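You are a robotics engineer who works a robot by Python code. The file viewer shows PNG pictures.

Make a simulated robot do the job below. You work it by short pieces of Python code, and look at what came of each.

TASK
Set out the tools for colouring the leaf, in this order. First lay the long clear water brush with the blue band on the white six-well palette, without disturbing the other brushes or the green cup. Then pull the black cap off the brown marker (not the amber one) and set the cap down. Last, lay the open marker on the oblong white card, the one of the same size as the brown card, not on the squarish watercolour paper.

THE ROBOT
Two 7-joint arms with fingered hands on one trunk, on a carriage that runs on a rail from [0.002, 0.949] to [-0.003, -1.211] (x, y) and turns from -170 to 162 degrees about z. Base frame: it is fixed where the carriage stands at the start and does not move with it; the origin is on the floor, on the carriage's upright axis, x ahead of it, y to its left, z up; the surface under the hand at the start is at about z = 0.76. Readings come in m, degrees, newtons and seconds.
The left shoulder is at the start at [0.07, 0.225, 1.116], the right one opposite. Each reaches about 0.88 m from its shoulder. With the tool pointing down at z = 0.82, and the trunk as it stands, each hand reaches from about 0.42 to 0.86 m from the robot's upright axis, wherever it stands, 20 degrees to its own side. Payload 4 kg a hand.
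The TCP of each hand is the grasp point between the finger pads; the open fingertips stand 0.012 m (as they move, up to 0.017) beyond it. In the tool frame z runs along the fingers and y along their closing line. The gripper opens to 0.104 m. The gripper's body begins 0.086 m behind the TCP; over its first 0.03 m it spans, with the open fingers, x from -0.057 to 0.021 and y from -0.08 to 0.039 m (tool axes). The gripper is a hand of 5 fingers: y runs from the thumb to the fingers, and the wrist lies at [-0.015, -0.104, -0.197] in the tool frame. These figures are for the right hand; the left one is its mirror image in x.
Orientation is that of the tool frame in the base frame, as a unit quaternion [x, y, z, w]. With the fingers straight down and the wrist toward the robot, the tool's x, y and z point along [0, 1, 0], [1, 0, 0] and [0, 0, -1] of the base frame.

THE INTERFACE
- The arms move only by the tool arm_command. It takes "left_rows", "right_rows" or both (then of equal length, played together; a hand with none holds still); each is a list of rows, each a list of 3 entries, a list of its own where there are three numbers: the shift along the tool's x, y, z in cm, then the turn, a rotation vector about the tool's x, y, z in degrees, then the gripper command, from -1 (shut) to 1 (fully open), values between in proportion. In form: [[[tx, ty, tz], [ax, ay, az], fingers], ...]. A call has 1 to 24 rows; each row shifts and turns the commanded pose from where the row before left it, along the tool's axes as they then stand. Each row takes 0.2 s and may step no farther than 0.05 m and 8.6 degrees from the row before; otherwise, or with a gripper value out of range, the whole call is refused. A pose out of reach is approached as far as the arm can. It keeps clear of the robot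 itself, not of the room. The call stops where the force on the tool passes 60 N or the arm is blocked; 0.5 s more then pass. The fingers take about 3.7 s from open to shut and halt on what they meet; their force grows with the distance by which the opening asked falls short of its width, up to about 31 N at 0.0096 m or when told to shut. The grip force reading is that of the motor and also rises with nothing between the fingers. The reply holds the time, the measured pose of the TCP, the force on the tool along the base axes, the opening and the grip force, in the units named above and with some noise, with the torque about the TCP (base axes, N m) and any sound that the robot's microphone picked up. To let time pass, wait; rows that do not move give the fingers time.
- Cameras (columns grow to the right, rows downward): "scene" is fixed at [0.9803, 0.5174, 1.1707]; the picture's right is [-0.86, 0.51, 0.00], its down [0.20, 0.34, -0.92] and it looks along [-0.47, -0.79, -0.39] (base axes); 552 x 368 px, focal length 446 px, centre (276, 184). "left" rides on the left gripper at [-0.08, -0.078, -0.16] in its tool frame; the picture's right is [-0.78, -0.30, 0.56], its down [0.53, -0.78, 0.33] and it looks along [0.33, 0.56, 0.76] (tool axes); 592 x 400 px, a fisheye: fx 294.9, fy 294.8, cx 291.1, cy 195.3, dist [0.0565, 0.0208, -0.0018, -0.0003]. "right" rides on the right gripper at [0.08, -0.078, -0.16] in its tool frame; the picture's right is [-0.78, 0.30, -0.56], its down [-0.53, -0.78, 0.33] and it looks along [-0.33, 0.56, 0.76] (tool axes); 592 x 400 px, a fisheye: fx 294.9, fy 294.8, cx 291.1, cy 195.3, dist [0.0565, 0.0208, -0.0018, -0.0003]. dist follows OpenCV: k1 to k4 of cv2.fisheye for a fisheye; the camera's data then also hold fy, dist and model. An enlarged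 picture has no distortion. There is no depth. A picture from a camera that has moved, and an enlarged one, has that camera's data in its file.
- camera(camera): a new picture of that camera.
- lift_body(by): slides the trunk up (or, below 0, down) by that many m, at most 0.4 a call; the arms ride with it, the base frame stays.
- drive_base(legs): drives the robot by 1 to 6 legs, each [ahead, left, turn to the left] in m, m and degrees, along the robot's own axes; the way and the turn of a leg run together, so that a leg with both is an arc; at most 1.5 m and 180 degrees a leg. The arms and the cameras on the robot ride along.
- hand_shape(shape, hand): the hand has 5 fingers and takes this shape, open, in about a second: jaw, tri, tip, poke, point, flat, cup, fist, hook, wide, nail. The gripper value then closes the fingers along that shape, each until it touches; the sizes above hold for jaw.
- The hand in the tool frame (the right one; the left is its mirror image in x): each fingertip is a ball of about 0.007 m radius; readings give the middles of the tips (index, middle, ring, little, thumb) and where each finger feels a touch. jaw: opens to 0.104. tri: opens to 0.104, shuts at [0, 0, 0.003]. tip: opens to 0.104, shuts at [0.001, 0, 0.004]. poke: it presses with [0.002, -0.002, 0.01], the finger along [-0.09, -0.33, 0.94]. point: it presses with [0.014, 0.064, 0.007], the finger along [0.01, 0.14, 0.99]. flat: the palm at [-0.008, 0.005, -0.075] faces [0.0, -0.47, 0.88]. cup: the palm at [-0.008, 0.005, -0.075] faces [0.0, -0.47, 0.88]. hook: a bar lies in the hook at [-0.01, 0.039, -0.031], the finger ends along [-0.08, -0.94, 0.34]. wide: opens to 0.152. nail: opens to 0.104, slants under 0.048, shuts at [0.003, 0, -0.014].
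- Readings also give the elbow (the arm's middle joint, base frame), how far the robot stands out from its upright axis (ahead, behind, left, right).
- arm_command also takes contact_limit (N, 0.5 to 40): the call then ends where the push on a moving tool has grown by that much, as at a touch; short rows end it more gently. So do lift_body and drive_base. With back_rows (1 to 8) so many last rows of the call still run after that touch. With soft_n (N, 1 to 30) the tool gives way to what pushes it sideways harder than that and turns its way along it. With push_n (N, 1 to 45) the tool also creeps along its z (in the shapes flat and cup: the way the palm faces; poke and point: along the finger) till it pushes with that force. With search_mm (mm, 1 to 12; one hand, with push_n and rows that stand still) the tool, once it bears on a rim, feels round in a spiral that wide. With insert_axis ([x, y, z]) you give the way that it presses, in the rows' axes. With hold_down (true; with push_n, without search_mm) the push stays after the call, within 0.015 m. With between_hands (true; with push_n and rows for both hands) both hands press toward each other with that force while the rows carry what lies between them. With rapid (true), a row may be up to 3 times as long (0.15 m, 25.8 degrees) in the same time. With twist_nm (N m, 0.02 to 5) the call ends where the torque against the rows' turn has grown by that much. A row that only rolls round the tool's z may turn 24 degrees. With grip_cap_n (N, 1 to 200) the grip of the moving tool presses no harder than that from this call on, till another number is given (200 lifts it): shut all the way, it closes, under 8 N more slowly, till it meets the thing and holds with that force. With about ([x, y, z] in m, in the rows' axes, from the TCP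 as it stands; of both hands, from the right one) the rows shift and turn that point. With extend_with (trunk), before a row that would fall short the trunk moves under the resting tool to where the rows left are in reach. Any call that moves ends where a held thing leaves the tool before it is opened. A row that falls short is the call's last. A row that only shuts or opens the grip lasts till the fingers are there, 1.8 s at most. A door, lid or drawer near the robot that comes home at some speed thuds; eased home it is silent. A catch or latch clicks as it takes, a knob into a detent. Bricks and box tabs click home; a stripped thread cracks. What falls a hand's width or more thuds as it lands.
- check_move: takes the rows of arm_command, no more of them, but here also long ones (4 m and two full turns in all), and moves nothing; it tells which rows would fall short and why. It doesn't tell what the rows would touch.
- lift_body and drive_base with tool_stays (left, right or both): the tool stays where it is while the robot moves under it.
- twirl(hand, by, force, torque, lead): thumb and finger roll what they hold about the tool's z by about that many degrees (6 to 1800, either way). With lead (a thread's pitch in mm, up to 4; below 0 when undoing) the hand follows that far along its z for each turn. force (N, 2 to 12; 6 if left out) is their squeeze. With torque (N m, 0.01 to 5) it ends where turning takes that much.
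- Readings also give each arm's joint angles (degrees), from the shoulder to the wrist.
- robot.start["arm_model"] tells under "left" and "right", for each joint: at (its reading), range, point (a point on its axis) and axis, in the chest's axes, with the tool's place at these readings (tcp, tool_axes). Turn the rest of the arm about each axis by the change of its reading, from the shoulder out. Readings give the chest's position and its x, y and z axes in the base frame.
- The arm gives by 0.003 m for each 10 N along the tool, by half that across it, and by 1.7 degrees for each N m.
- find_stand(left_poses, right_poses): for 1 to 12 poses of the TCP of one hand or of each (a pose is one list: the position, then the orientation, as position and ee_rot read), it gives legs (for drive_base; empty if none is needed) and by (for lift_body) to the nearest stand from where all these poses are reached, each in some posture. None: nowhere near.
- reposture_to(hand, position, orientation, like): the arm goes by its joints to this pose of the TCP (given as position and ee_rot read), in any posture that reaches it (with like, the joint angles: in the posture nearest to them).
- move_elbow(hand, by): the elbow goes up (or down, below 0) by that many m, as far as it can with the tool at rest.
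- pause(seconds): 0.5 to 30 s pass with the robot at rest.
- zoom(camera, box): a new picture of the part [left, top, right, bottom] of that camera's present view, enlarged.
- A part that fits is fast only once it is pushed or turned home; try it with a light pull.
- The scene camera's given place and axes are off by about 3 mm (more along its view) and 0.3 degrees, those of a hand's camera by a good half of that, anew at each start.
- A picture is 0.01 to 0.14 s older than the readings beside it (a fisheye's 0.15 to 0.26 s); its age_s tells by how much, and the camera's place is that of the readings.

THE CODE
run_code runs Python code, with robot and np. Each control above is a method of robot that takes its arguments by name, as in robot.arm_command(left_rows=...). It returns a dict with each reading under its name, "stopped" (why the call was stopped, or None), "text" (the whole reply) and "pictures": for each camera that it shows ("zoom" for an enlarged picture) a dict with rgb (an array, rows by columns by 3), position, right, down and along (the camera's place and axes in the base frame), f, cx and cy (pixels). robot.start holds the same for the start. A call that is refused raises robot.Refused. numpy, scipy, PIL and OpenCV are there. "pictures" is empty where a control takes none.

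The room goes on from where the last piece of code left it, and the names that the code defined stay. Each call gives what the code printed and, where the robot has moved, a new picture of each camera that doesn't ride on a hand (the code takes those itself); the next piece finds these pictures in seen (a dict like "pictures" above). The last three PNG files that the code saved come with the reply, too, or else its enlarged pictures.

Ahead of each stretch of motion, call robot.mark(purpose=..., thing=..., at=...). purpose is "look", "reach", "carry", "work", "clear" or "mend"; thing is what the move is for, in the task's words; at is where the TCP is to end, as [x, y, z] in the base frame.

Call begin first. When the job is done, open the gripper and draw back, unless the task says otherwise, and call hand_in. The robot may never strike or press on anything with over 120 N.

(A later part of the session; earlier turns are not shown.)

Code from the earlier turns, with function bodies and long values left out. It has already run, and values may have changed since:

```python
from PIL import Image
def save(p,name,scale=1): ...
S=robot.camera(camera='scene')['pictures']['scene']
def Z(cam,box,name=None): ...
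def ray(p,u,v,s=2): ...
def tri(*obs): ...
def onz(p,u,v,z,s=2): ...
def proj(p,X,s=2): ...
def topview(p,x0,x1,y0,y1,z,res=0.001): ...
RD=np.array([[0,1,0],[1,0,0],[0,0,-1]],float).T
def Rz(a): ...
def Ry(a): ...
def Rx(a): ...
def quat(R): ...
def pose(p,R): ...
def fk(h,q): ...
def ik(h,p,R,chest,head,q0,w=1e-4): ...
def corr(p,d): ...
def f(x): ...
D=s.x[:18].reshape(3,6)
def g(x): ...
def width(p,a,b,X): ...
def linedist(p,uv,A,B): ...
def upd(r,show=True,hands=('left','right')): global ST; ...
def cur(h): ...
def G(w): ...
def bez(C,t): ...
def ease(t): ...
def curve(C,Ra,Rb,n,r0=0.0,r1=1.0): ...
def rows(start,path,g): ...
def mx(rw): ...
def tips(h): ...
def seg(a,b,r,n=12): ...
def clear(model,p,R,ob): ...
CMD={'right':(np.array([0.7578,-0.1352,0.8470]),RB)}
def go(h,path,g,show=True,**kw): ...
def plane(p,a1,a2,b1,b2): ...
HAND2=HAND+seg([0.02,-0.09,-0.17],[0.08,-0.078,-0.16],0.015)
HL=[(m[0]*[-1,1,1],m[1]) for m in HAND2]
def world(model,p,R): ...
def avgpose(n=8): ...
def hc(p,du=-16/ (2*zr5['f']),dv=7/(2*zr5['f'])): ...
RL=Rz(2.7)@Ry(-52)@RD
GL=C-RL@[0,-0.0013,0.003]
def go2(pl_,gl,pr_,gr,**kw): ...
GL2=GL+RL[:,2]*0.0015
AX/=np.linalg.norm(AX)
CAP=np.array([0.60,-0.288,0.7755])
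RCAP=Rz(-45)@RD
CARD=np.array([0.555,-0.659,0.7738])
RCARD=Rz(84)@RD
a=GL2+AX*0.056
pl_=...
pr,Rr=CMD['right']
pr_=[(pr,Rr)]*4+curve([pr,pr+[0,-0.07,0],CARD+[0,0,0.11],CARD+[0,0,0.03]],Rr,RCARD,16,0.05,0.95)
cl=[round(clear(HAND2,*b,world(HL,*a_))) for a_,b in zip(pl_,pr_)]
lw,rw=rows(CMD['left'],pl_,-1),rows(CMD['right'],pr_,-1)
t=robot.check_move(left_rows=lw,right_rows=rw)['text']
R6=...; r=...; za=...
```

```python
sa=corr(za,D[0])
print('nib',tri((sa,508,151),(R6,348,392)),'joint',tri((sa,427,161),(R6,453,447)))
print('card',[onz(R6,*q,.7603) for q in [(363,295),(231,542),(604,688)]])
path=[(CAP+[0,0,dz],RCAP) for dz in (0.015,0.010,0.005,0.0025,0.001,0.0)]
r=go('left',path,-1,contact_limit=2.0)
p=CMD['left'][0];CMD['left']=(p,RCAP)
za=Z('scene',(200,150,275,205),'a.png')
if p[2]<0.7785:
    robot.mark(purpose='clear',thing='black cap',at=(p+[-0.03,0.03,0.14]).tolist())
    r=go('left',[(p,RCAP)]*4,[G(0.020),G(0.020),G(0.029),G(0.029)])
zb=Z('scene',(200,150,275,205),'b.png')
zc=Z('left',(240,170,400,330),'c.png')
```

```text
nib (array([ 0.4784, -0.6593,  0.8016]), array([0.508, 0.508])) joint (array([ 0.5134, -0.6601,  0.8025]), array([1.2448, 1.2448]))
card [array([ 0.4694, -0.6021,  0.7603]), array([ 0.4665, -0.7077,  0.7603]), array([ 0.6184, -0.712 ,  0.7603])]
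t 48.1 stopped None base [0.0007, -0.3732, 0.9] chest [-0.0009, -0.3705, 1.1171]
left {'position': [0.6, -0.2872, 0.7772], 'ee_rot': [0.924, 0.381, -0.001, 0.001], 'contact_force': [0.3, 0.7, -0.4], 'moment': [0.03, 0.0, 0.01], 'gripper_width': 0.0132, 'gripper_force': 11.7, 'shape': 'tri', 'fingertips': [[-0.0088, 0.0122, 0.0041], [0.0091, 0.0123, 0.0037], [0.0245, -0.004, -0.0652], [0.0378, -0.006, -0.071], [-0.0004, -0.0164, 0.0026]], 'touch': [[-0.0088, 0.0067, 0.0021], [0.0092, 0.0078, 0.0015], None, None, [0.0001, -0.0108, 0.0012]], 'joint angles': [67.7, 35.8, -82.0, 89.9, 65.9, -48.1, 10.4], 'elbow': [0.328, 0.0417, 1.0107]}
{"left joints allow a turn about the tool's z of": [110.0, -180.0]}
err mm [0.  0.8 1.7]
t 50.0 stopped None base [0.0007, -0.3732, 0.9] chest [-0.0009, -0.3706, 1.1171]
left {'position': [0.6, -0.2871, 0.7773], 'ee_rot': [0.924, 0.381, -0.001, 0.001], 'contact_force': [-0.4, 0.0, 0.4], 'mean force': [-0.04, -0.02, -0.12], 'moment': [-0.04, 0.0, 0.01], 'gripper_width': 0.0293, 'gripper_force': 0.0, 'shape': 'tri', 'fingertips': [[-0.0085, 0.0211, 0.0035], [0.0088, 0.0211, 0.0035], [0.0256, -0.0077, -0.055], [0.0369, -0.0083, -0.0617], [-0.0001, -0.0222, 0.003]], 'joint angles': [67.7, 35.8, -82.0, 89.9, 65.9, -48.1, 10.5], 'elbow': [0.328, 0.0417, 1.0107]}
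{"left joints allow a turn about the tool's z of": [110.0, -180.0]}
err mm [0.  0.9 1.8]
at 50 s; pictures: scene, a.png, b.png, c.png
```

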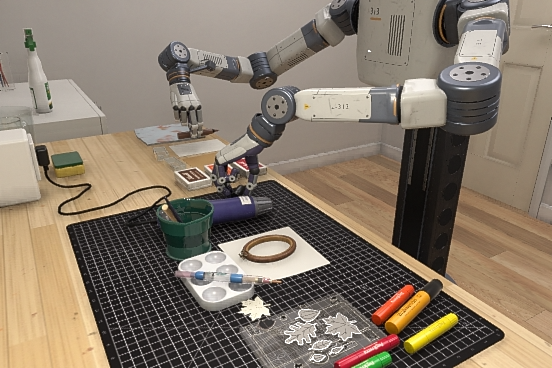

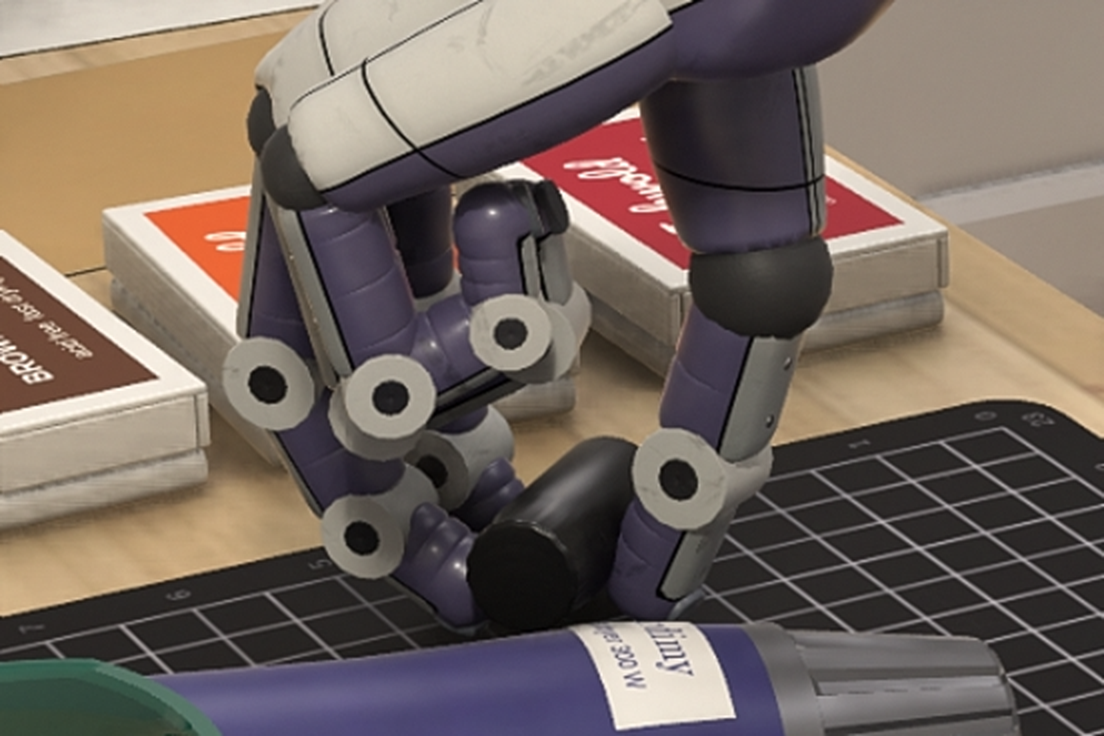

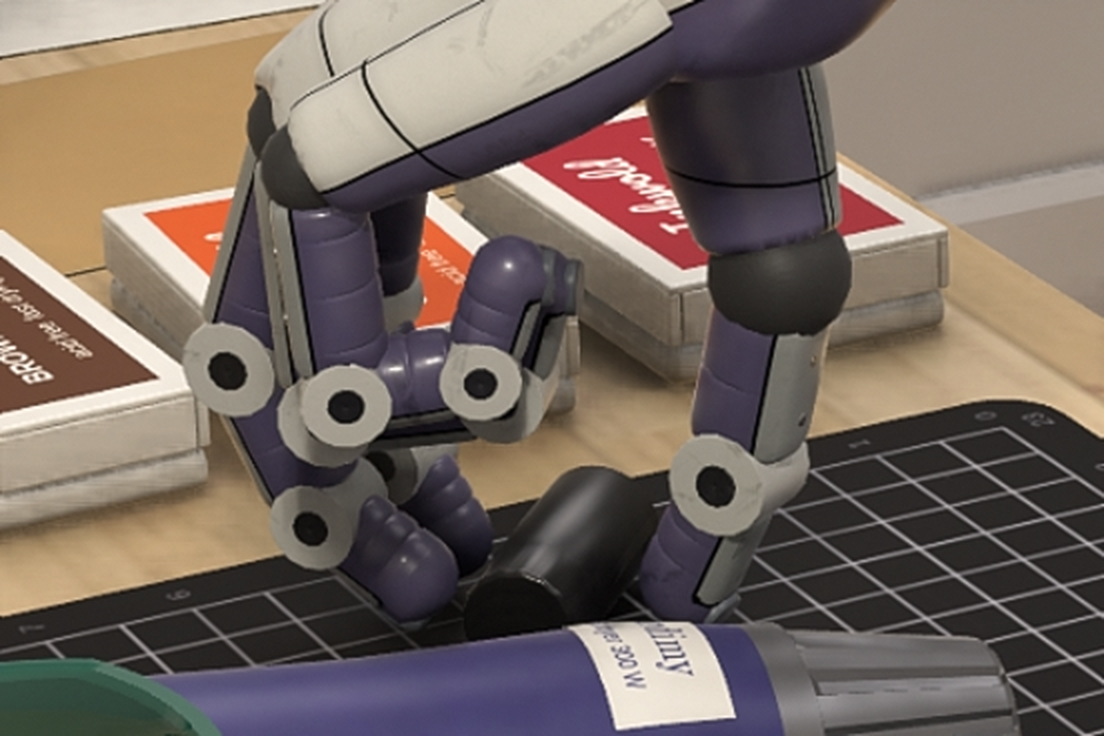

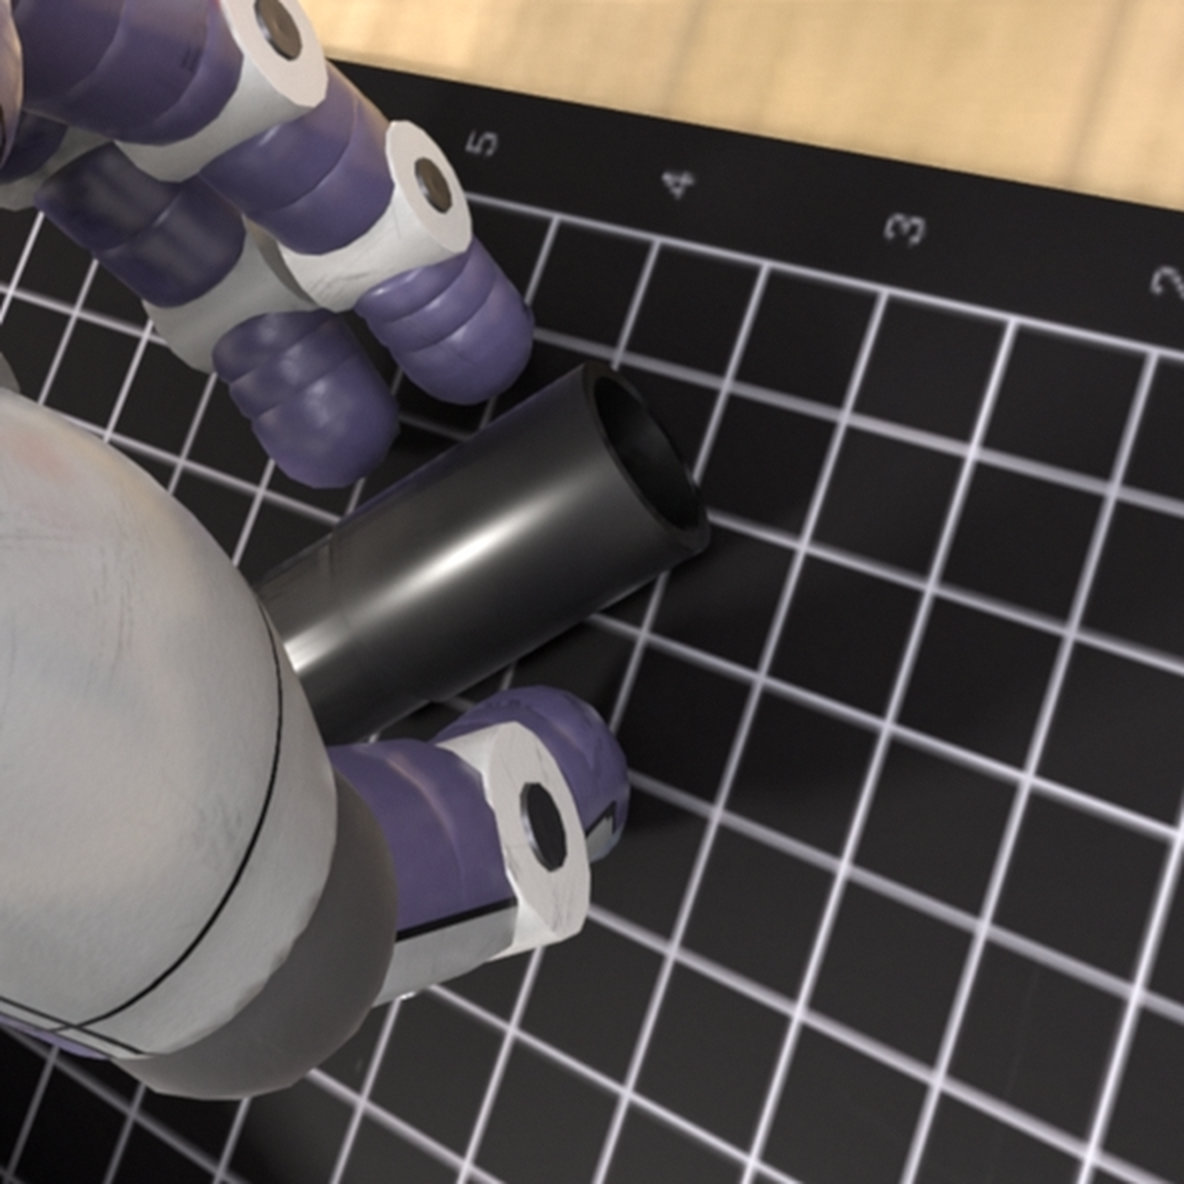

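```python
p,R=CMD['left'];end=np.array([0.56,-0.24,0.93])
robot.mark(purpose='clear',thing='black cap',at=end.tolist())
r=go('left',curve([p,p+[0,0,0.05],p+[0,0,0.11],end],R,R,10),[G(0.029)]*2+[1]*8,show=False)
CARD=np.array([0.5570,-0.6565,0.7738])
robot.mark(purpose='carry',thing='open brown marker',at=CARD.tolist())
r=go('right',[(CARD+[0,0,dz],RCARD) for dz in (0.025,0.020,0.015,0.010,0.005,0.002,0.0005,-0.0003)],-1,contact_limit=2.0)
za=Z('scene',(160,115,240,170),'a.png')
zb=Z('right',(100,130,340,340),'b.png')
```

```text
err mm [-2.4  1.7  1.8]
t 54.6 stopped None base [0.0007, -0.3732, 0.9] chest [-0.0009, -0.3706, 1.1173]
right {'position': [0.5588, -0.6583, 0.774], 'ee_rot': [0.05, 0.999, -0.001, 0.0], 'contact_force': [-0.2, 0.3, 0.2], 'moment': [-0.02, -0.02, -0.05], 'gripper_width': 0.0106, 'gripper_force': 12.1, 'shape': 'tri', 'fingertips': [[0.0096, 0.0121, 0.0038], [-0.0081, 0.0133, 0.0034], [-0.025, -0.0038, -0.0658], [-0.0369, -0.0061, -0.0705], [0.0011, -0.0161, 0.0043]], 'touch': [[0.0097, 0.0075, 0.0037], [-0.0076, 0.0085, 0.0036], None, None, [0.0012, -0.0106, 0.0026]], 'joint angles': [38.2, 41.7, -26.5, 77.9, 84.2, -88.5, -69.6], 'elbow': [0.25, -0.8129, 0.9227]}
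{"right joints allow a turn about the tool's z of": [150.0, -120.0]}
err mm [ 1.8 -1.8  0.5]
at 56 s; pictures: scene, a.png, b.png
```

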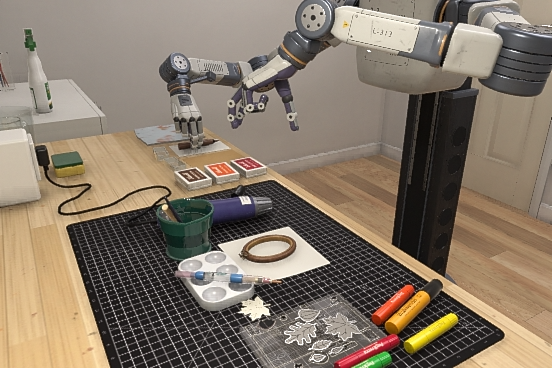

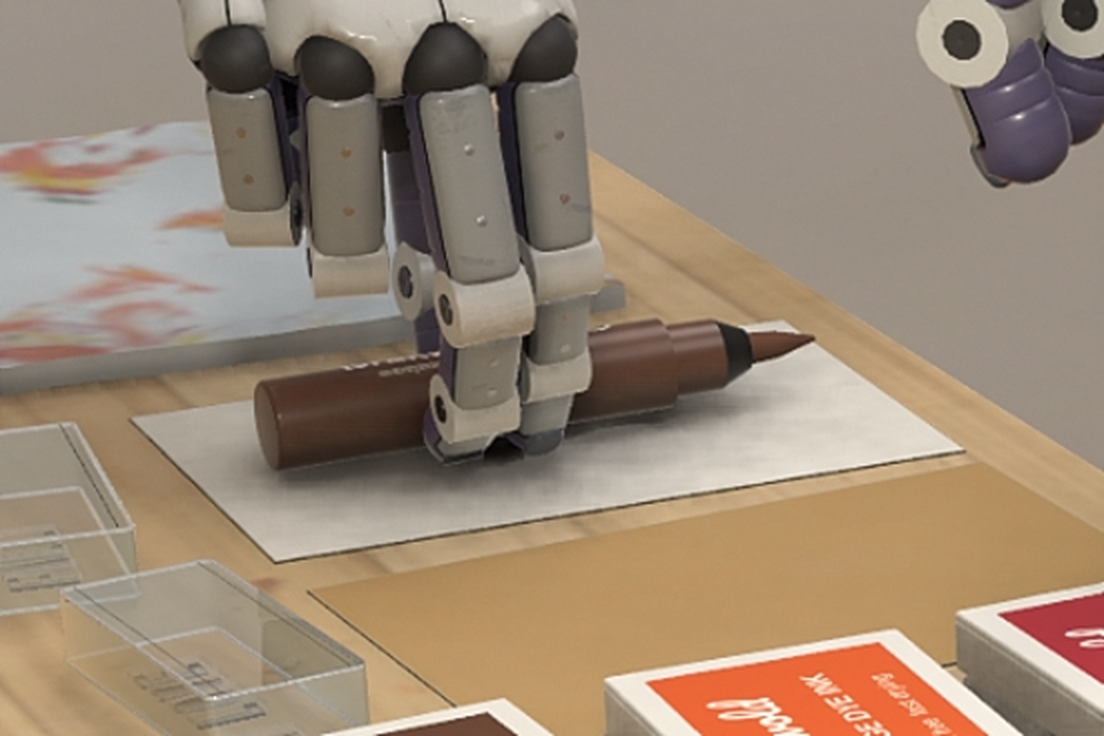

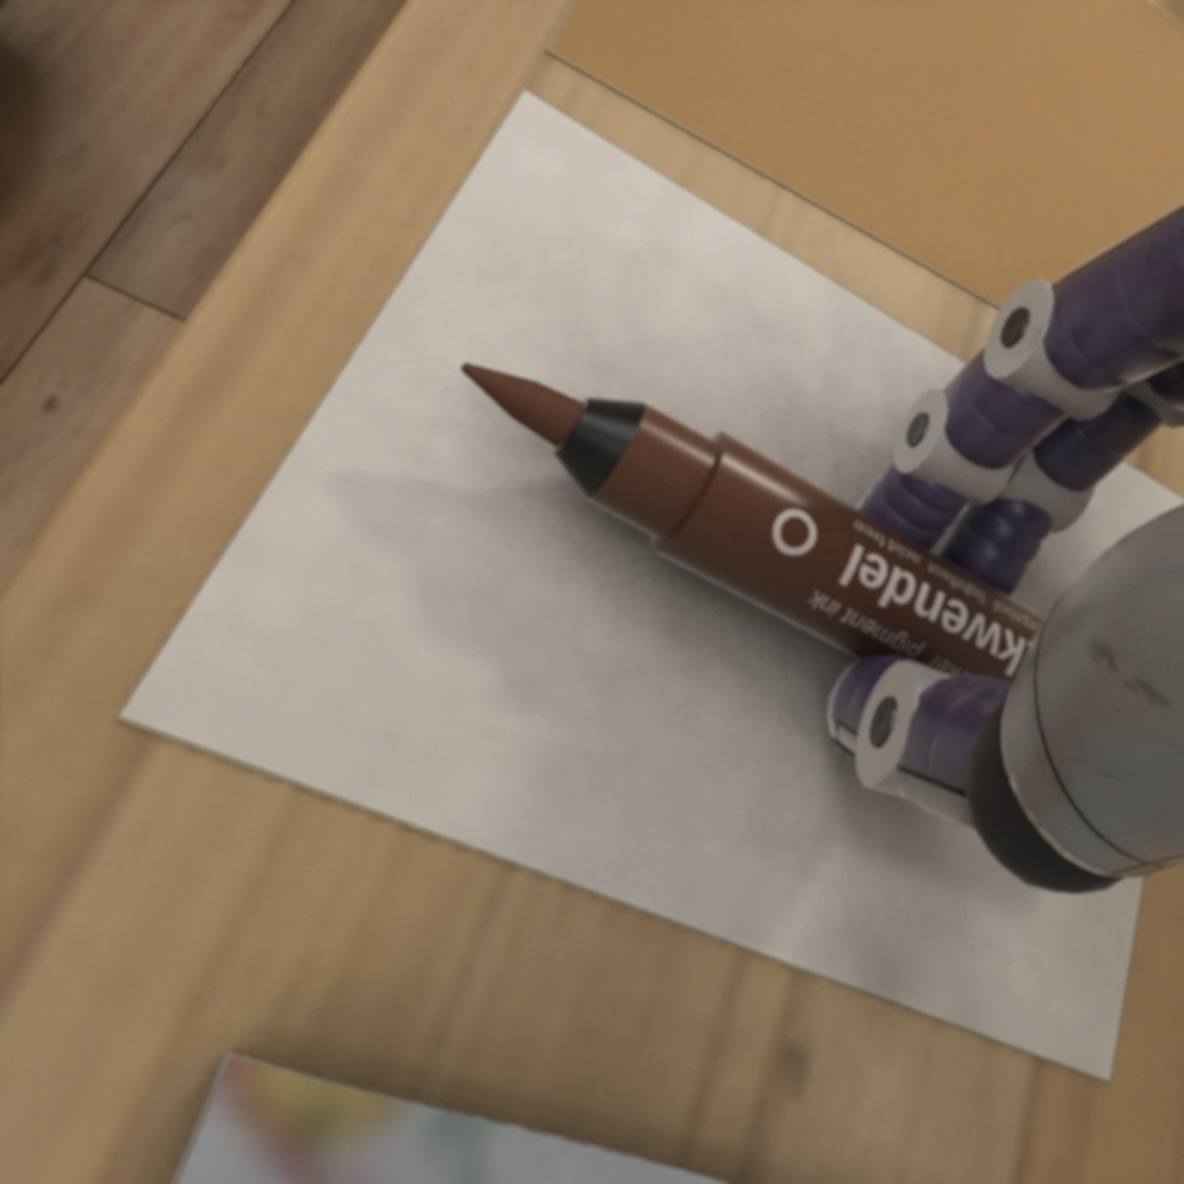

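```python
p,R=CMD['right'];end=np.array([0.53,-0.66,0.93])
robot.mark(purpose='clear',thing='open brown marker',at=end.tolist())
r=go('right',[(p,R)]*4,[G(0.020),G(0.020),G(0.030),G(0.030)])
za=Z('scene',(160,115,240,170),'a.png')
zb=Z('right',(100,130,340,340),'b.png')
```

```text
t 57.6 stopped None base [0.0007, -0.3732, 0.9] chest [-0.0009, -0.3706, 1.1173]
right {'position': [0.5588, -0.6582, 0.7741], 'ee_rot': [0.05, 0.999, -0.001, 0.0], 'contact_force': [0.0, -0.6, -0.2], 'mean force': [0.11, 0.07, -0.2], 'moment': [0.01, -0.01, -0.01], 'gripper_width': 0.031, 'gripper_force': 0.1, 'shape': 'tri', 'fingertips': [[0.0095, 0.0221, 0.0045], [-0.0083, 0.0221, 0.004], [-0.0245, -0.0073, -0.055], [-0.0363, -0.0075, -0.0629], [0.0001, -0.0237, 0.0033]], 'joint angles': [38.2, 41.7, -26.5, 77.9, 84.2, -88.5, -69.6], 'elbow': [0.25, -0.8129, 0.9227]}
{"right joints allow a turn about the tool's z of": [150.0, -120.0]}
err mm [ 1.8 -1.7  0.6]
at 59 s; pictures: scene, a.png, b.png
```

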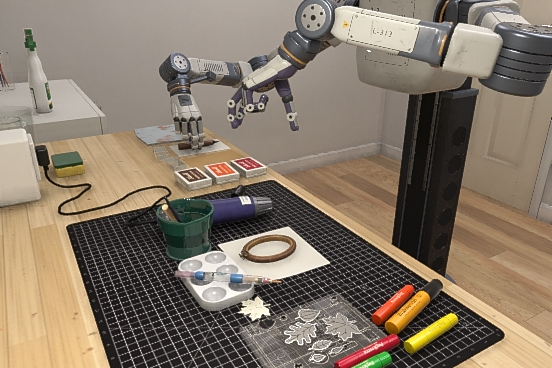

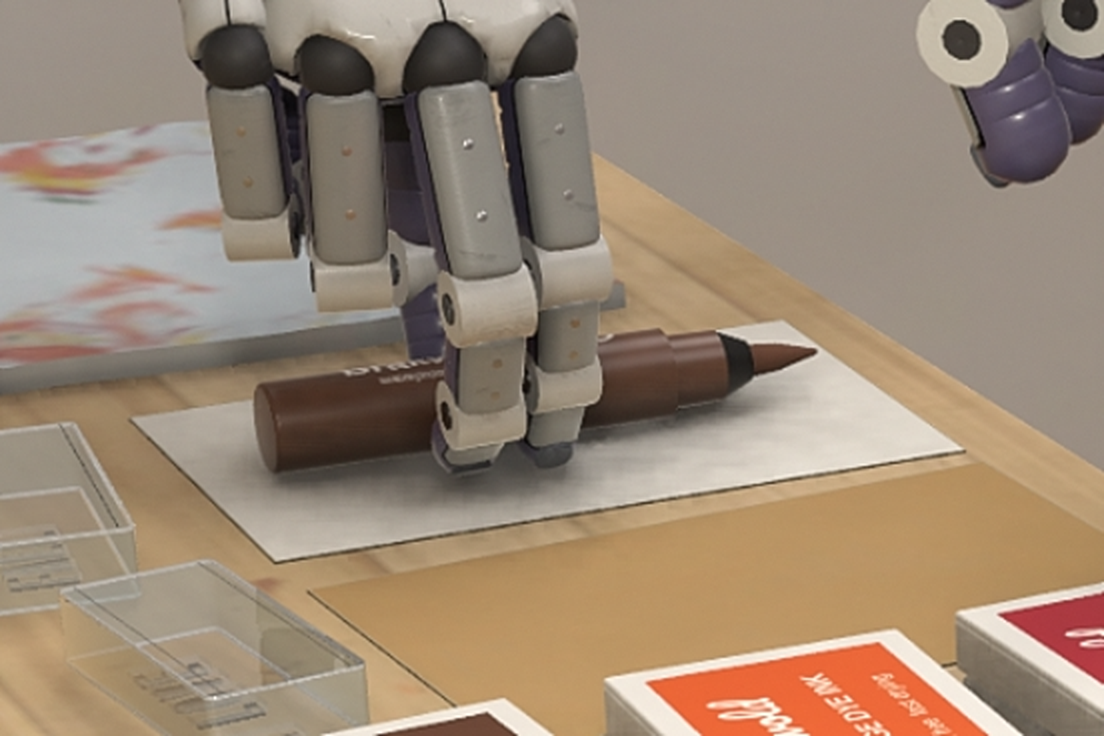

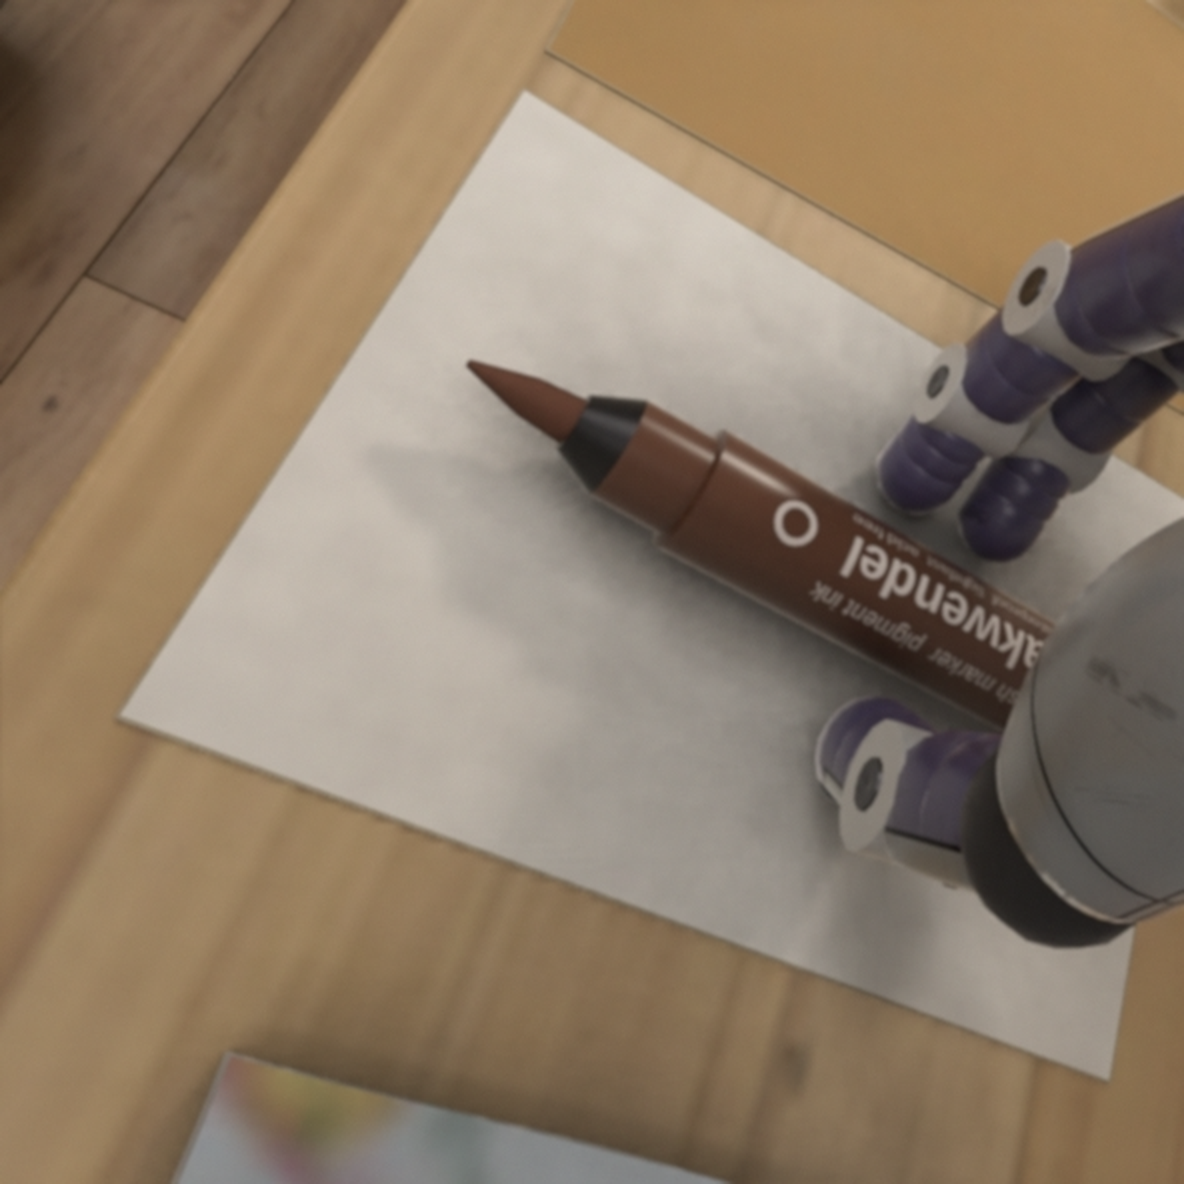

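```python
r=go('right',curve([p,p+[0,0,0.05],p+[0,0,0.11],end],R,R,12),[G(0.030)]*2+[1]*10)
print(r['left_gripper_width'])
S9=robot.camera(camera='scene')['pictures']['scene']
Image.fromarray(np.vstack([S['rgb'][110:],S9['rgb'][110:]]).astype('uint8')).resize((1214,1135),Image.LANCZOS).save('s.png')
za=Z('scene',(135,125,315,320),'a.png')
L9=robot.camera(camera='left')['pictures']['left'];R9=robot.camera(camera='right')['pictures']['right']
Image.fromarray(np.hstack([L9['rgb'],R9['rgb']]).astype('uint8')).resize((1776,600),Image.LANCZOS).save('l.png')
```

```text
t 63.5 stopped None base [0.0007, -0.3732, 0.9] chest [-0.001, -0.3705, 1.1173]
right {'position': [0.5316, -0.66, 0.9318], 'ee_rot': [0.05, 0.999, -0.001, 0.001], 'contact_force': [-0.9, -0.8, -0.4], 'moment': [-0.03, -0.01, 0.0], 'gripper_width': 0.0979, 'gripper_force': 0.1, 'shape': 'tri', 'fingertips': [[0.0087, 0.0569, 0.0026], [-0.0079, 0.0593, 0.0044], [-0.0245, -0.0073, -0.055], [-0.0363, -0.0075, -0.0629], [0.0001, -0.059, 0.0023]], 'joint angles': [48.2, 47.0, -21.7, 90.2, 92.2, -101.7, -53.3], 'elbow': [0.2626, -0.8353, 0.9712]}
{"right joints allow a turn about the tool's z of": [210.0, -120.0]}
err mm [1.6 0.  1.8]
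0.0979
at 66 s; pictures: scene, s.png, a.png, l.png
```

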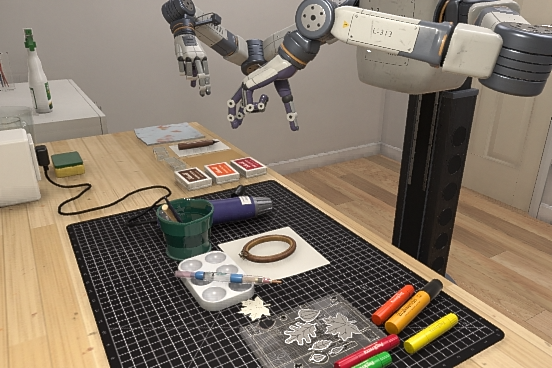

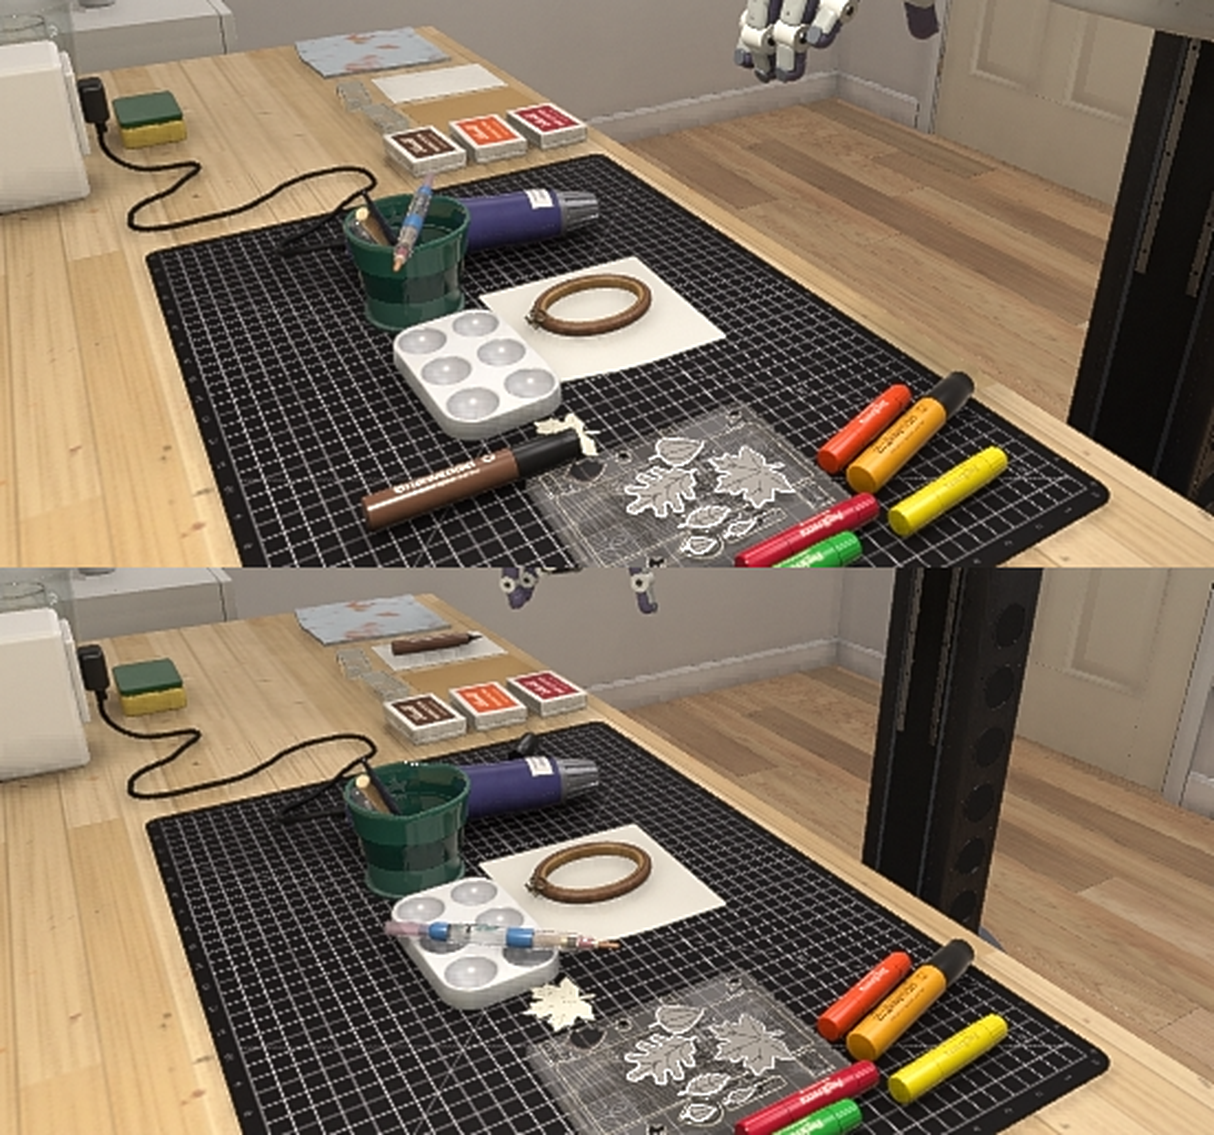

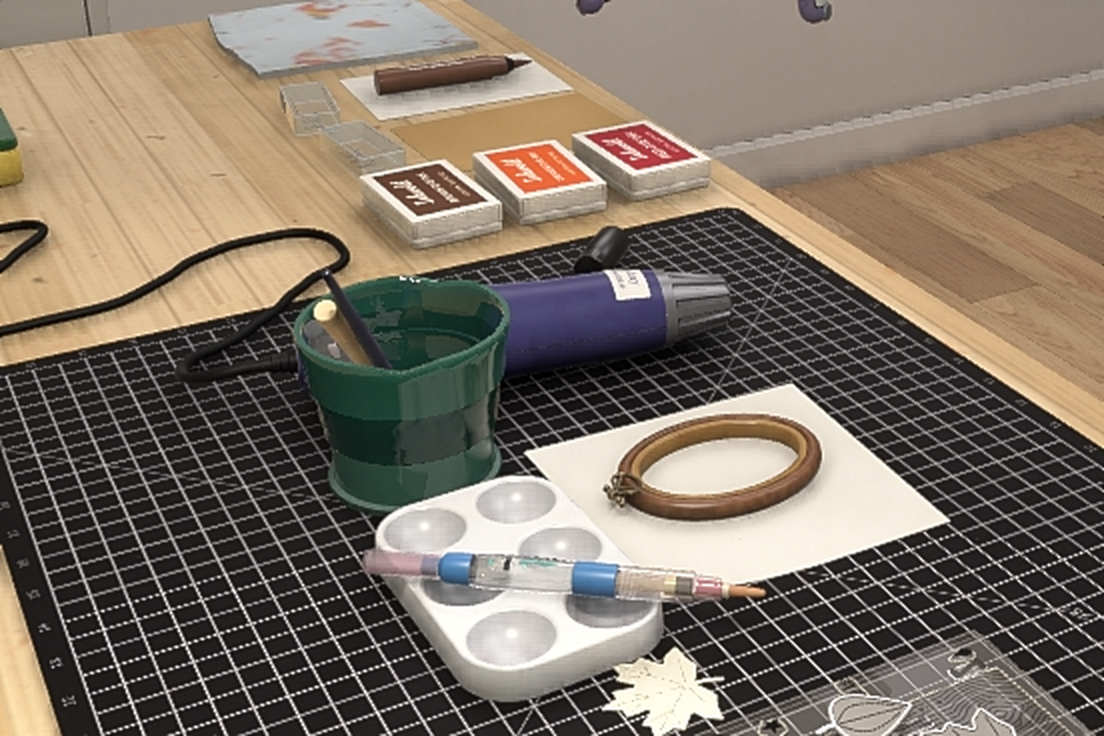

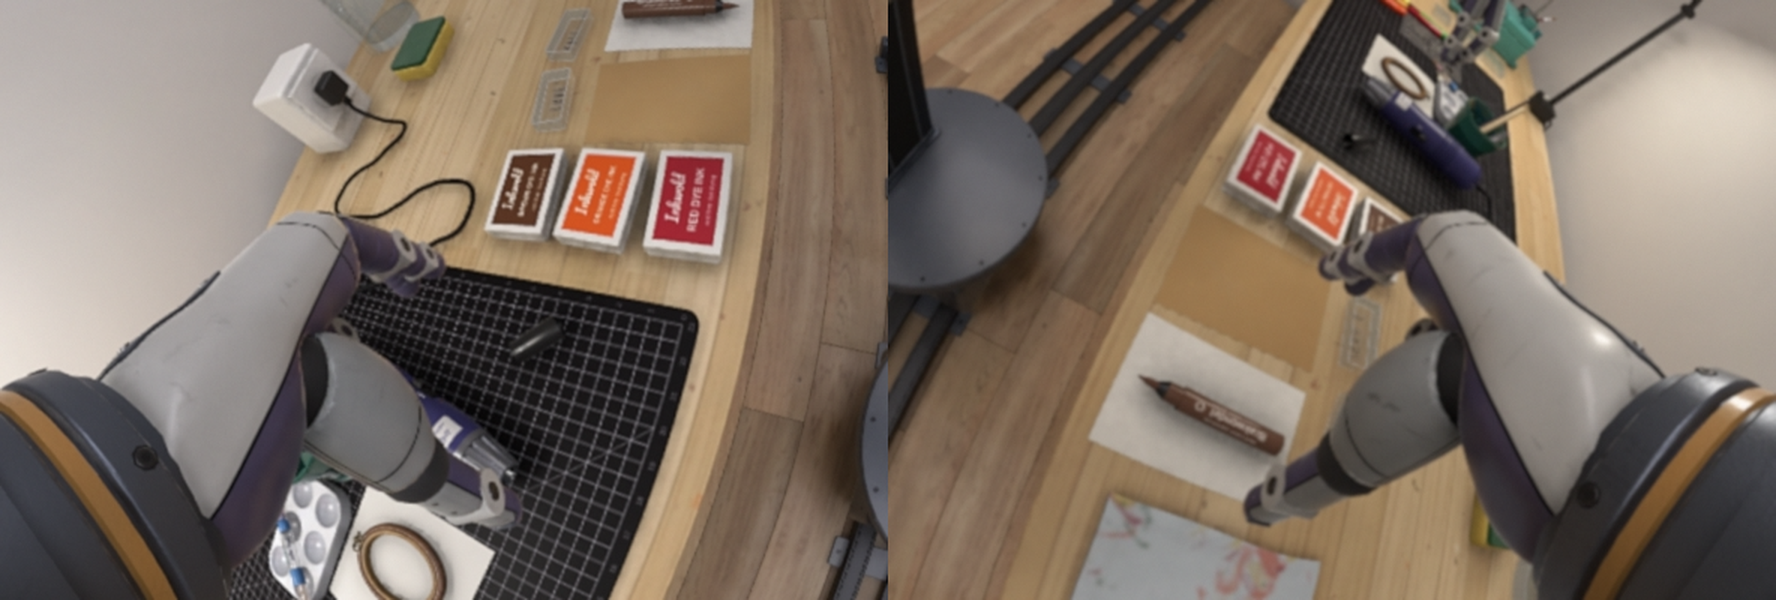

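Request:
hand_in()

```text
Handed in.
```

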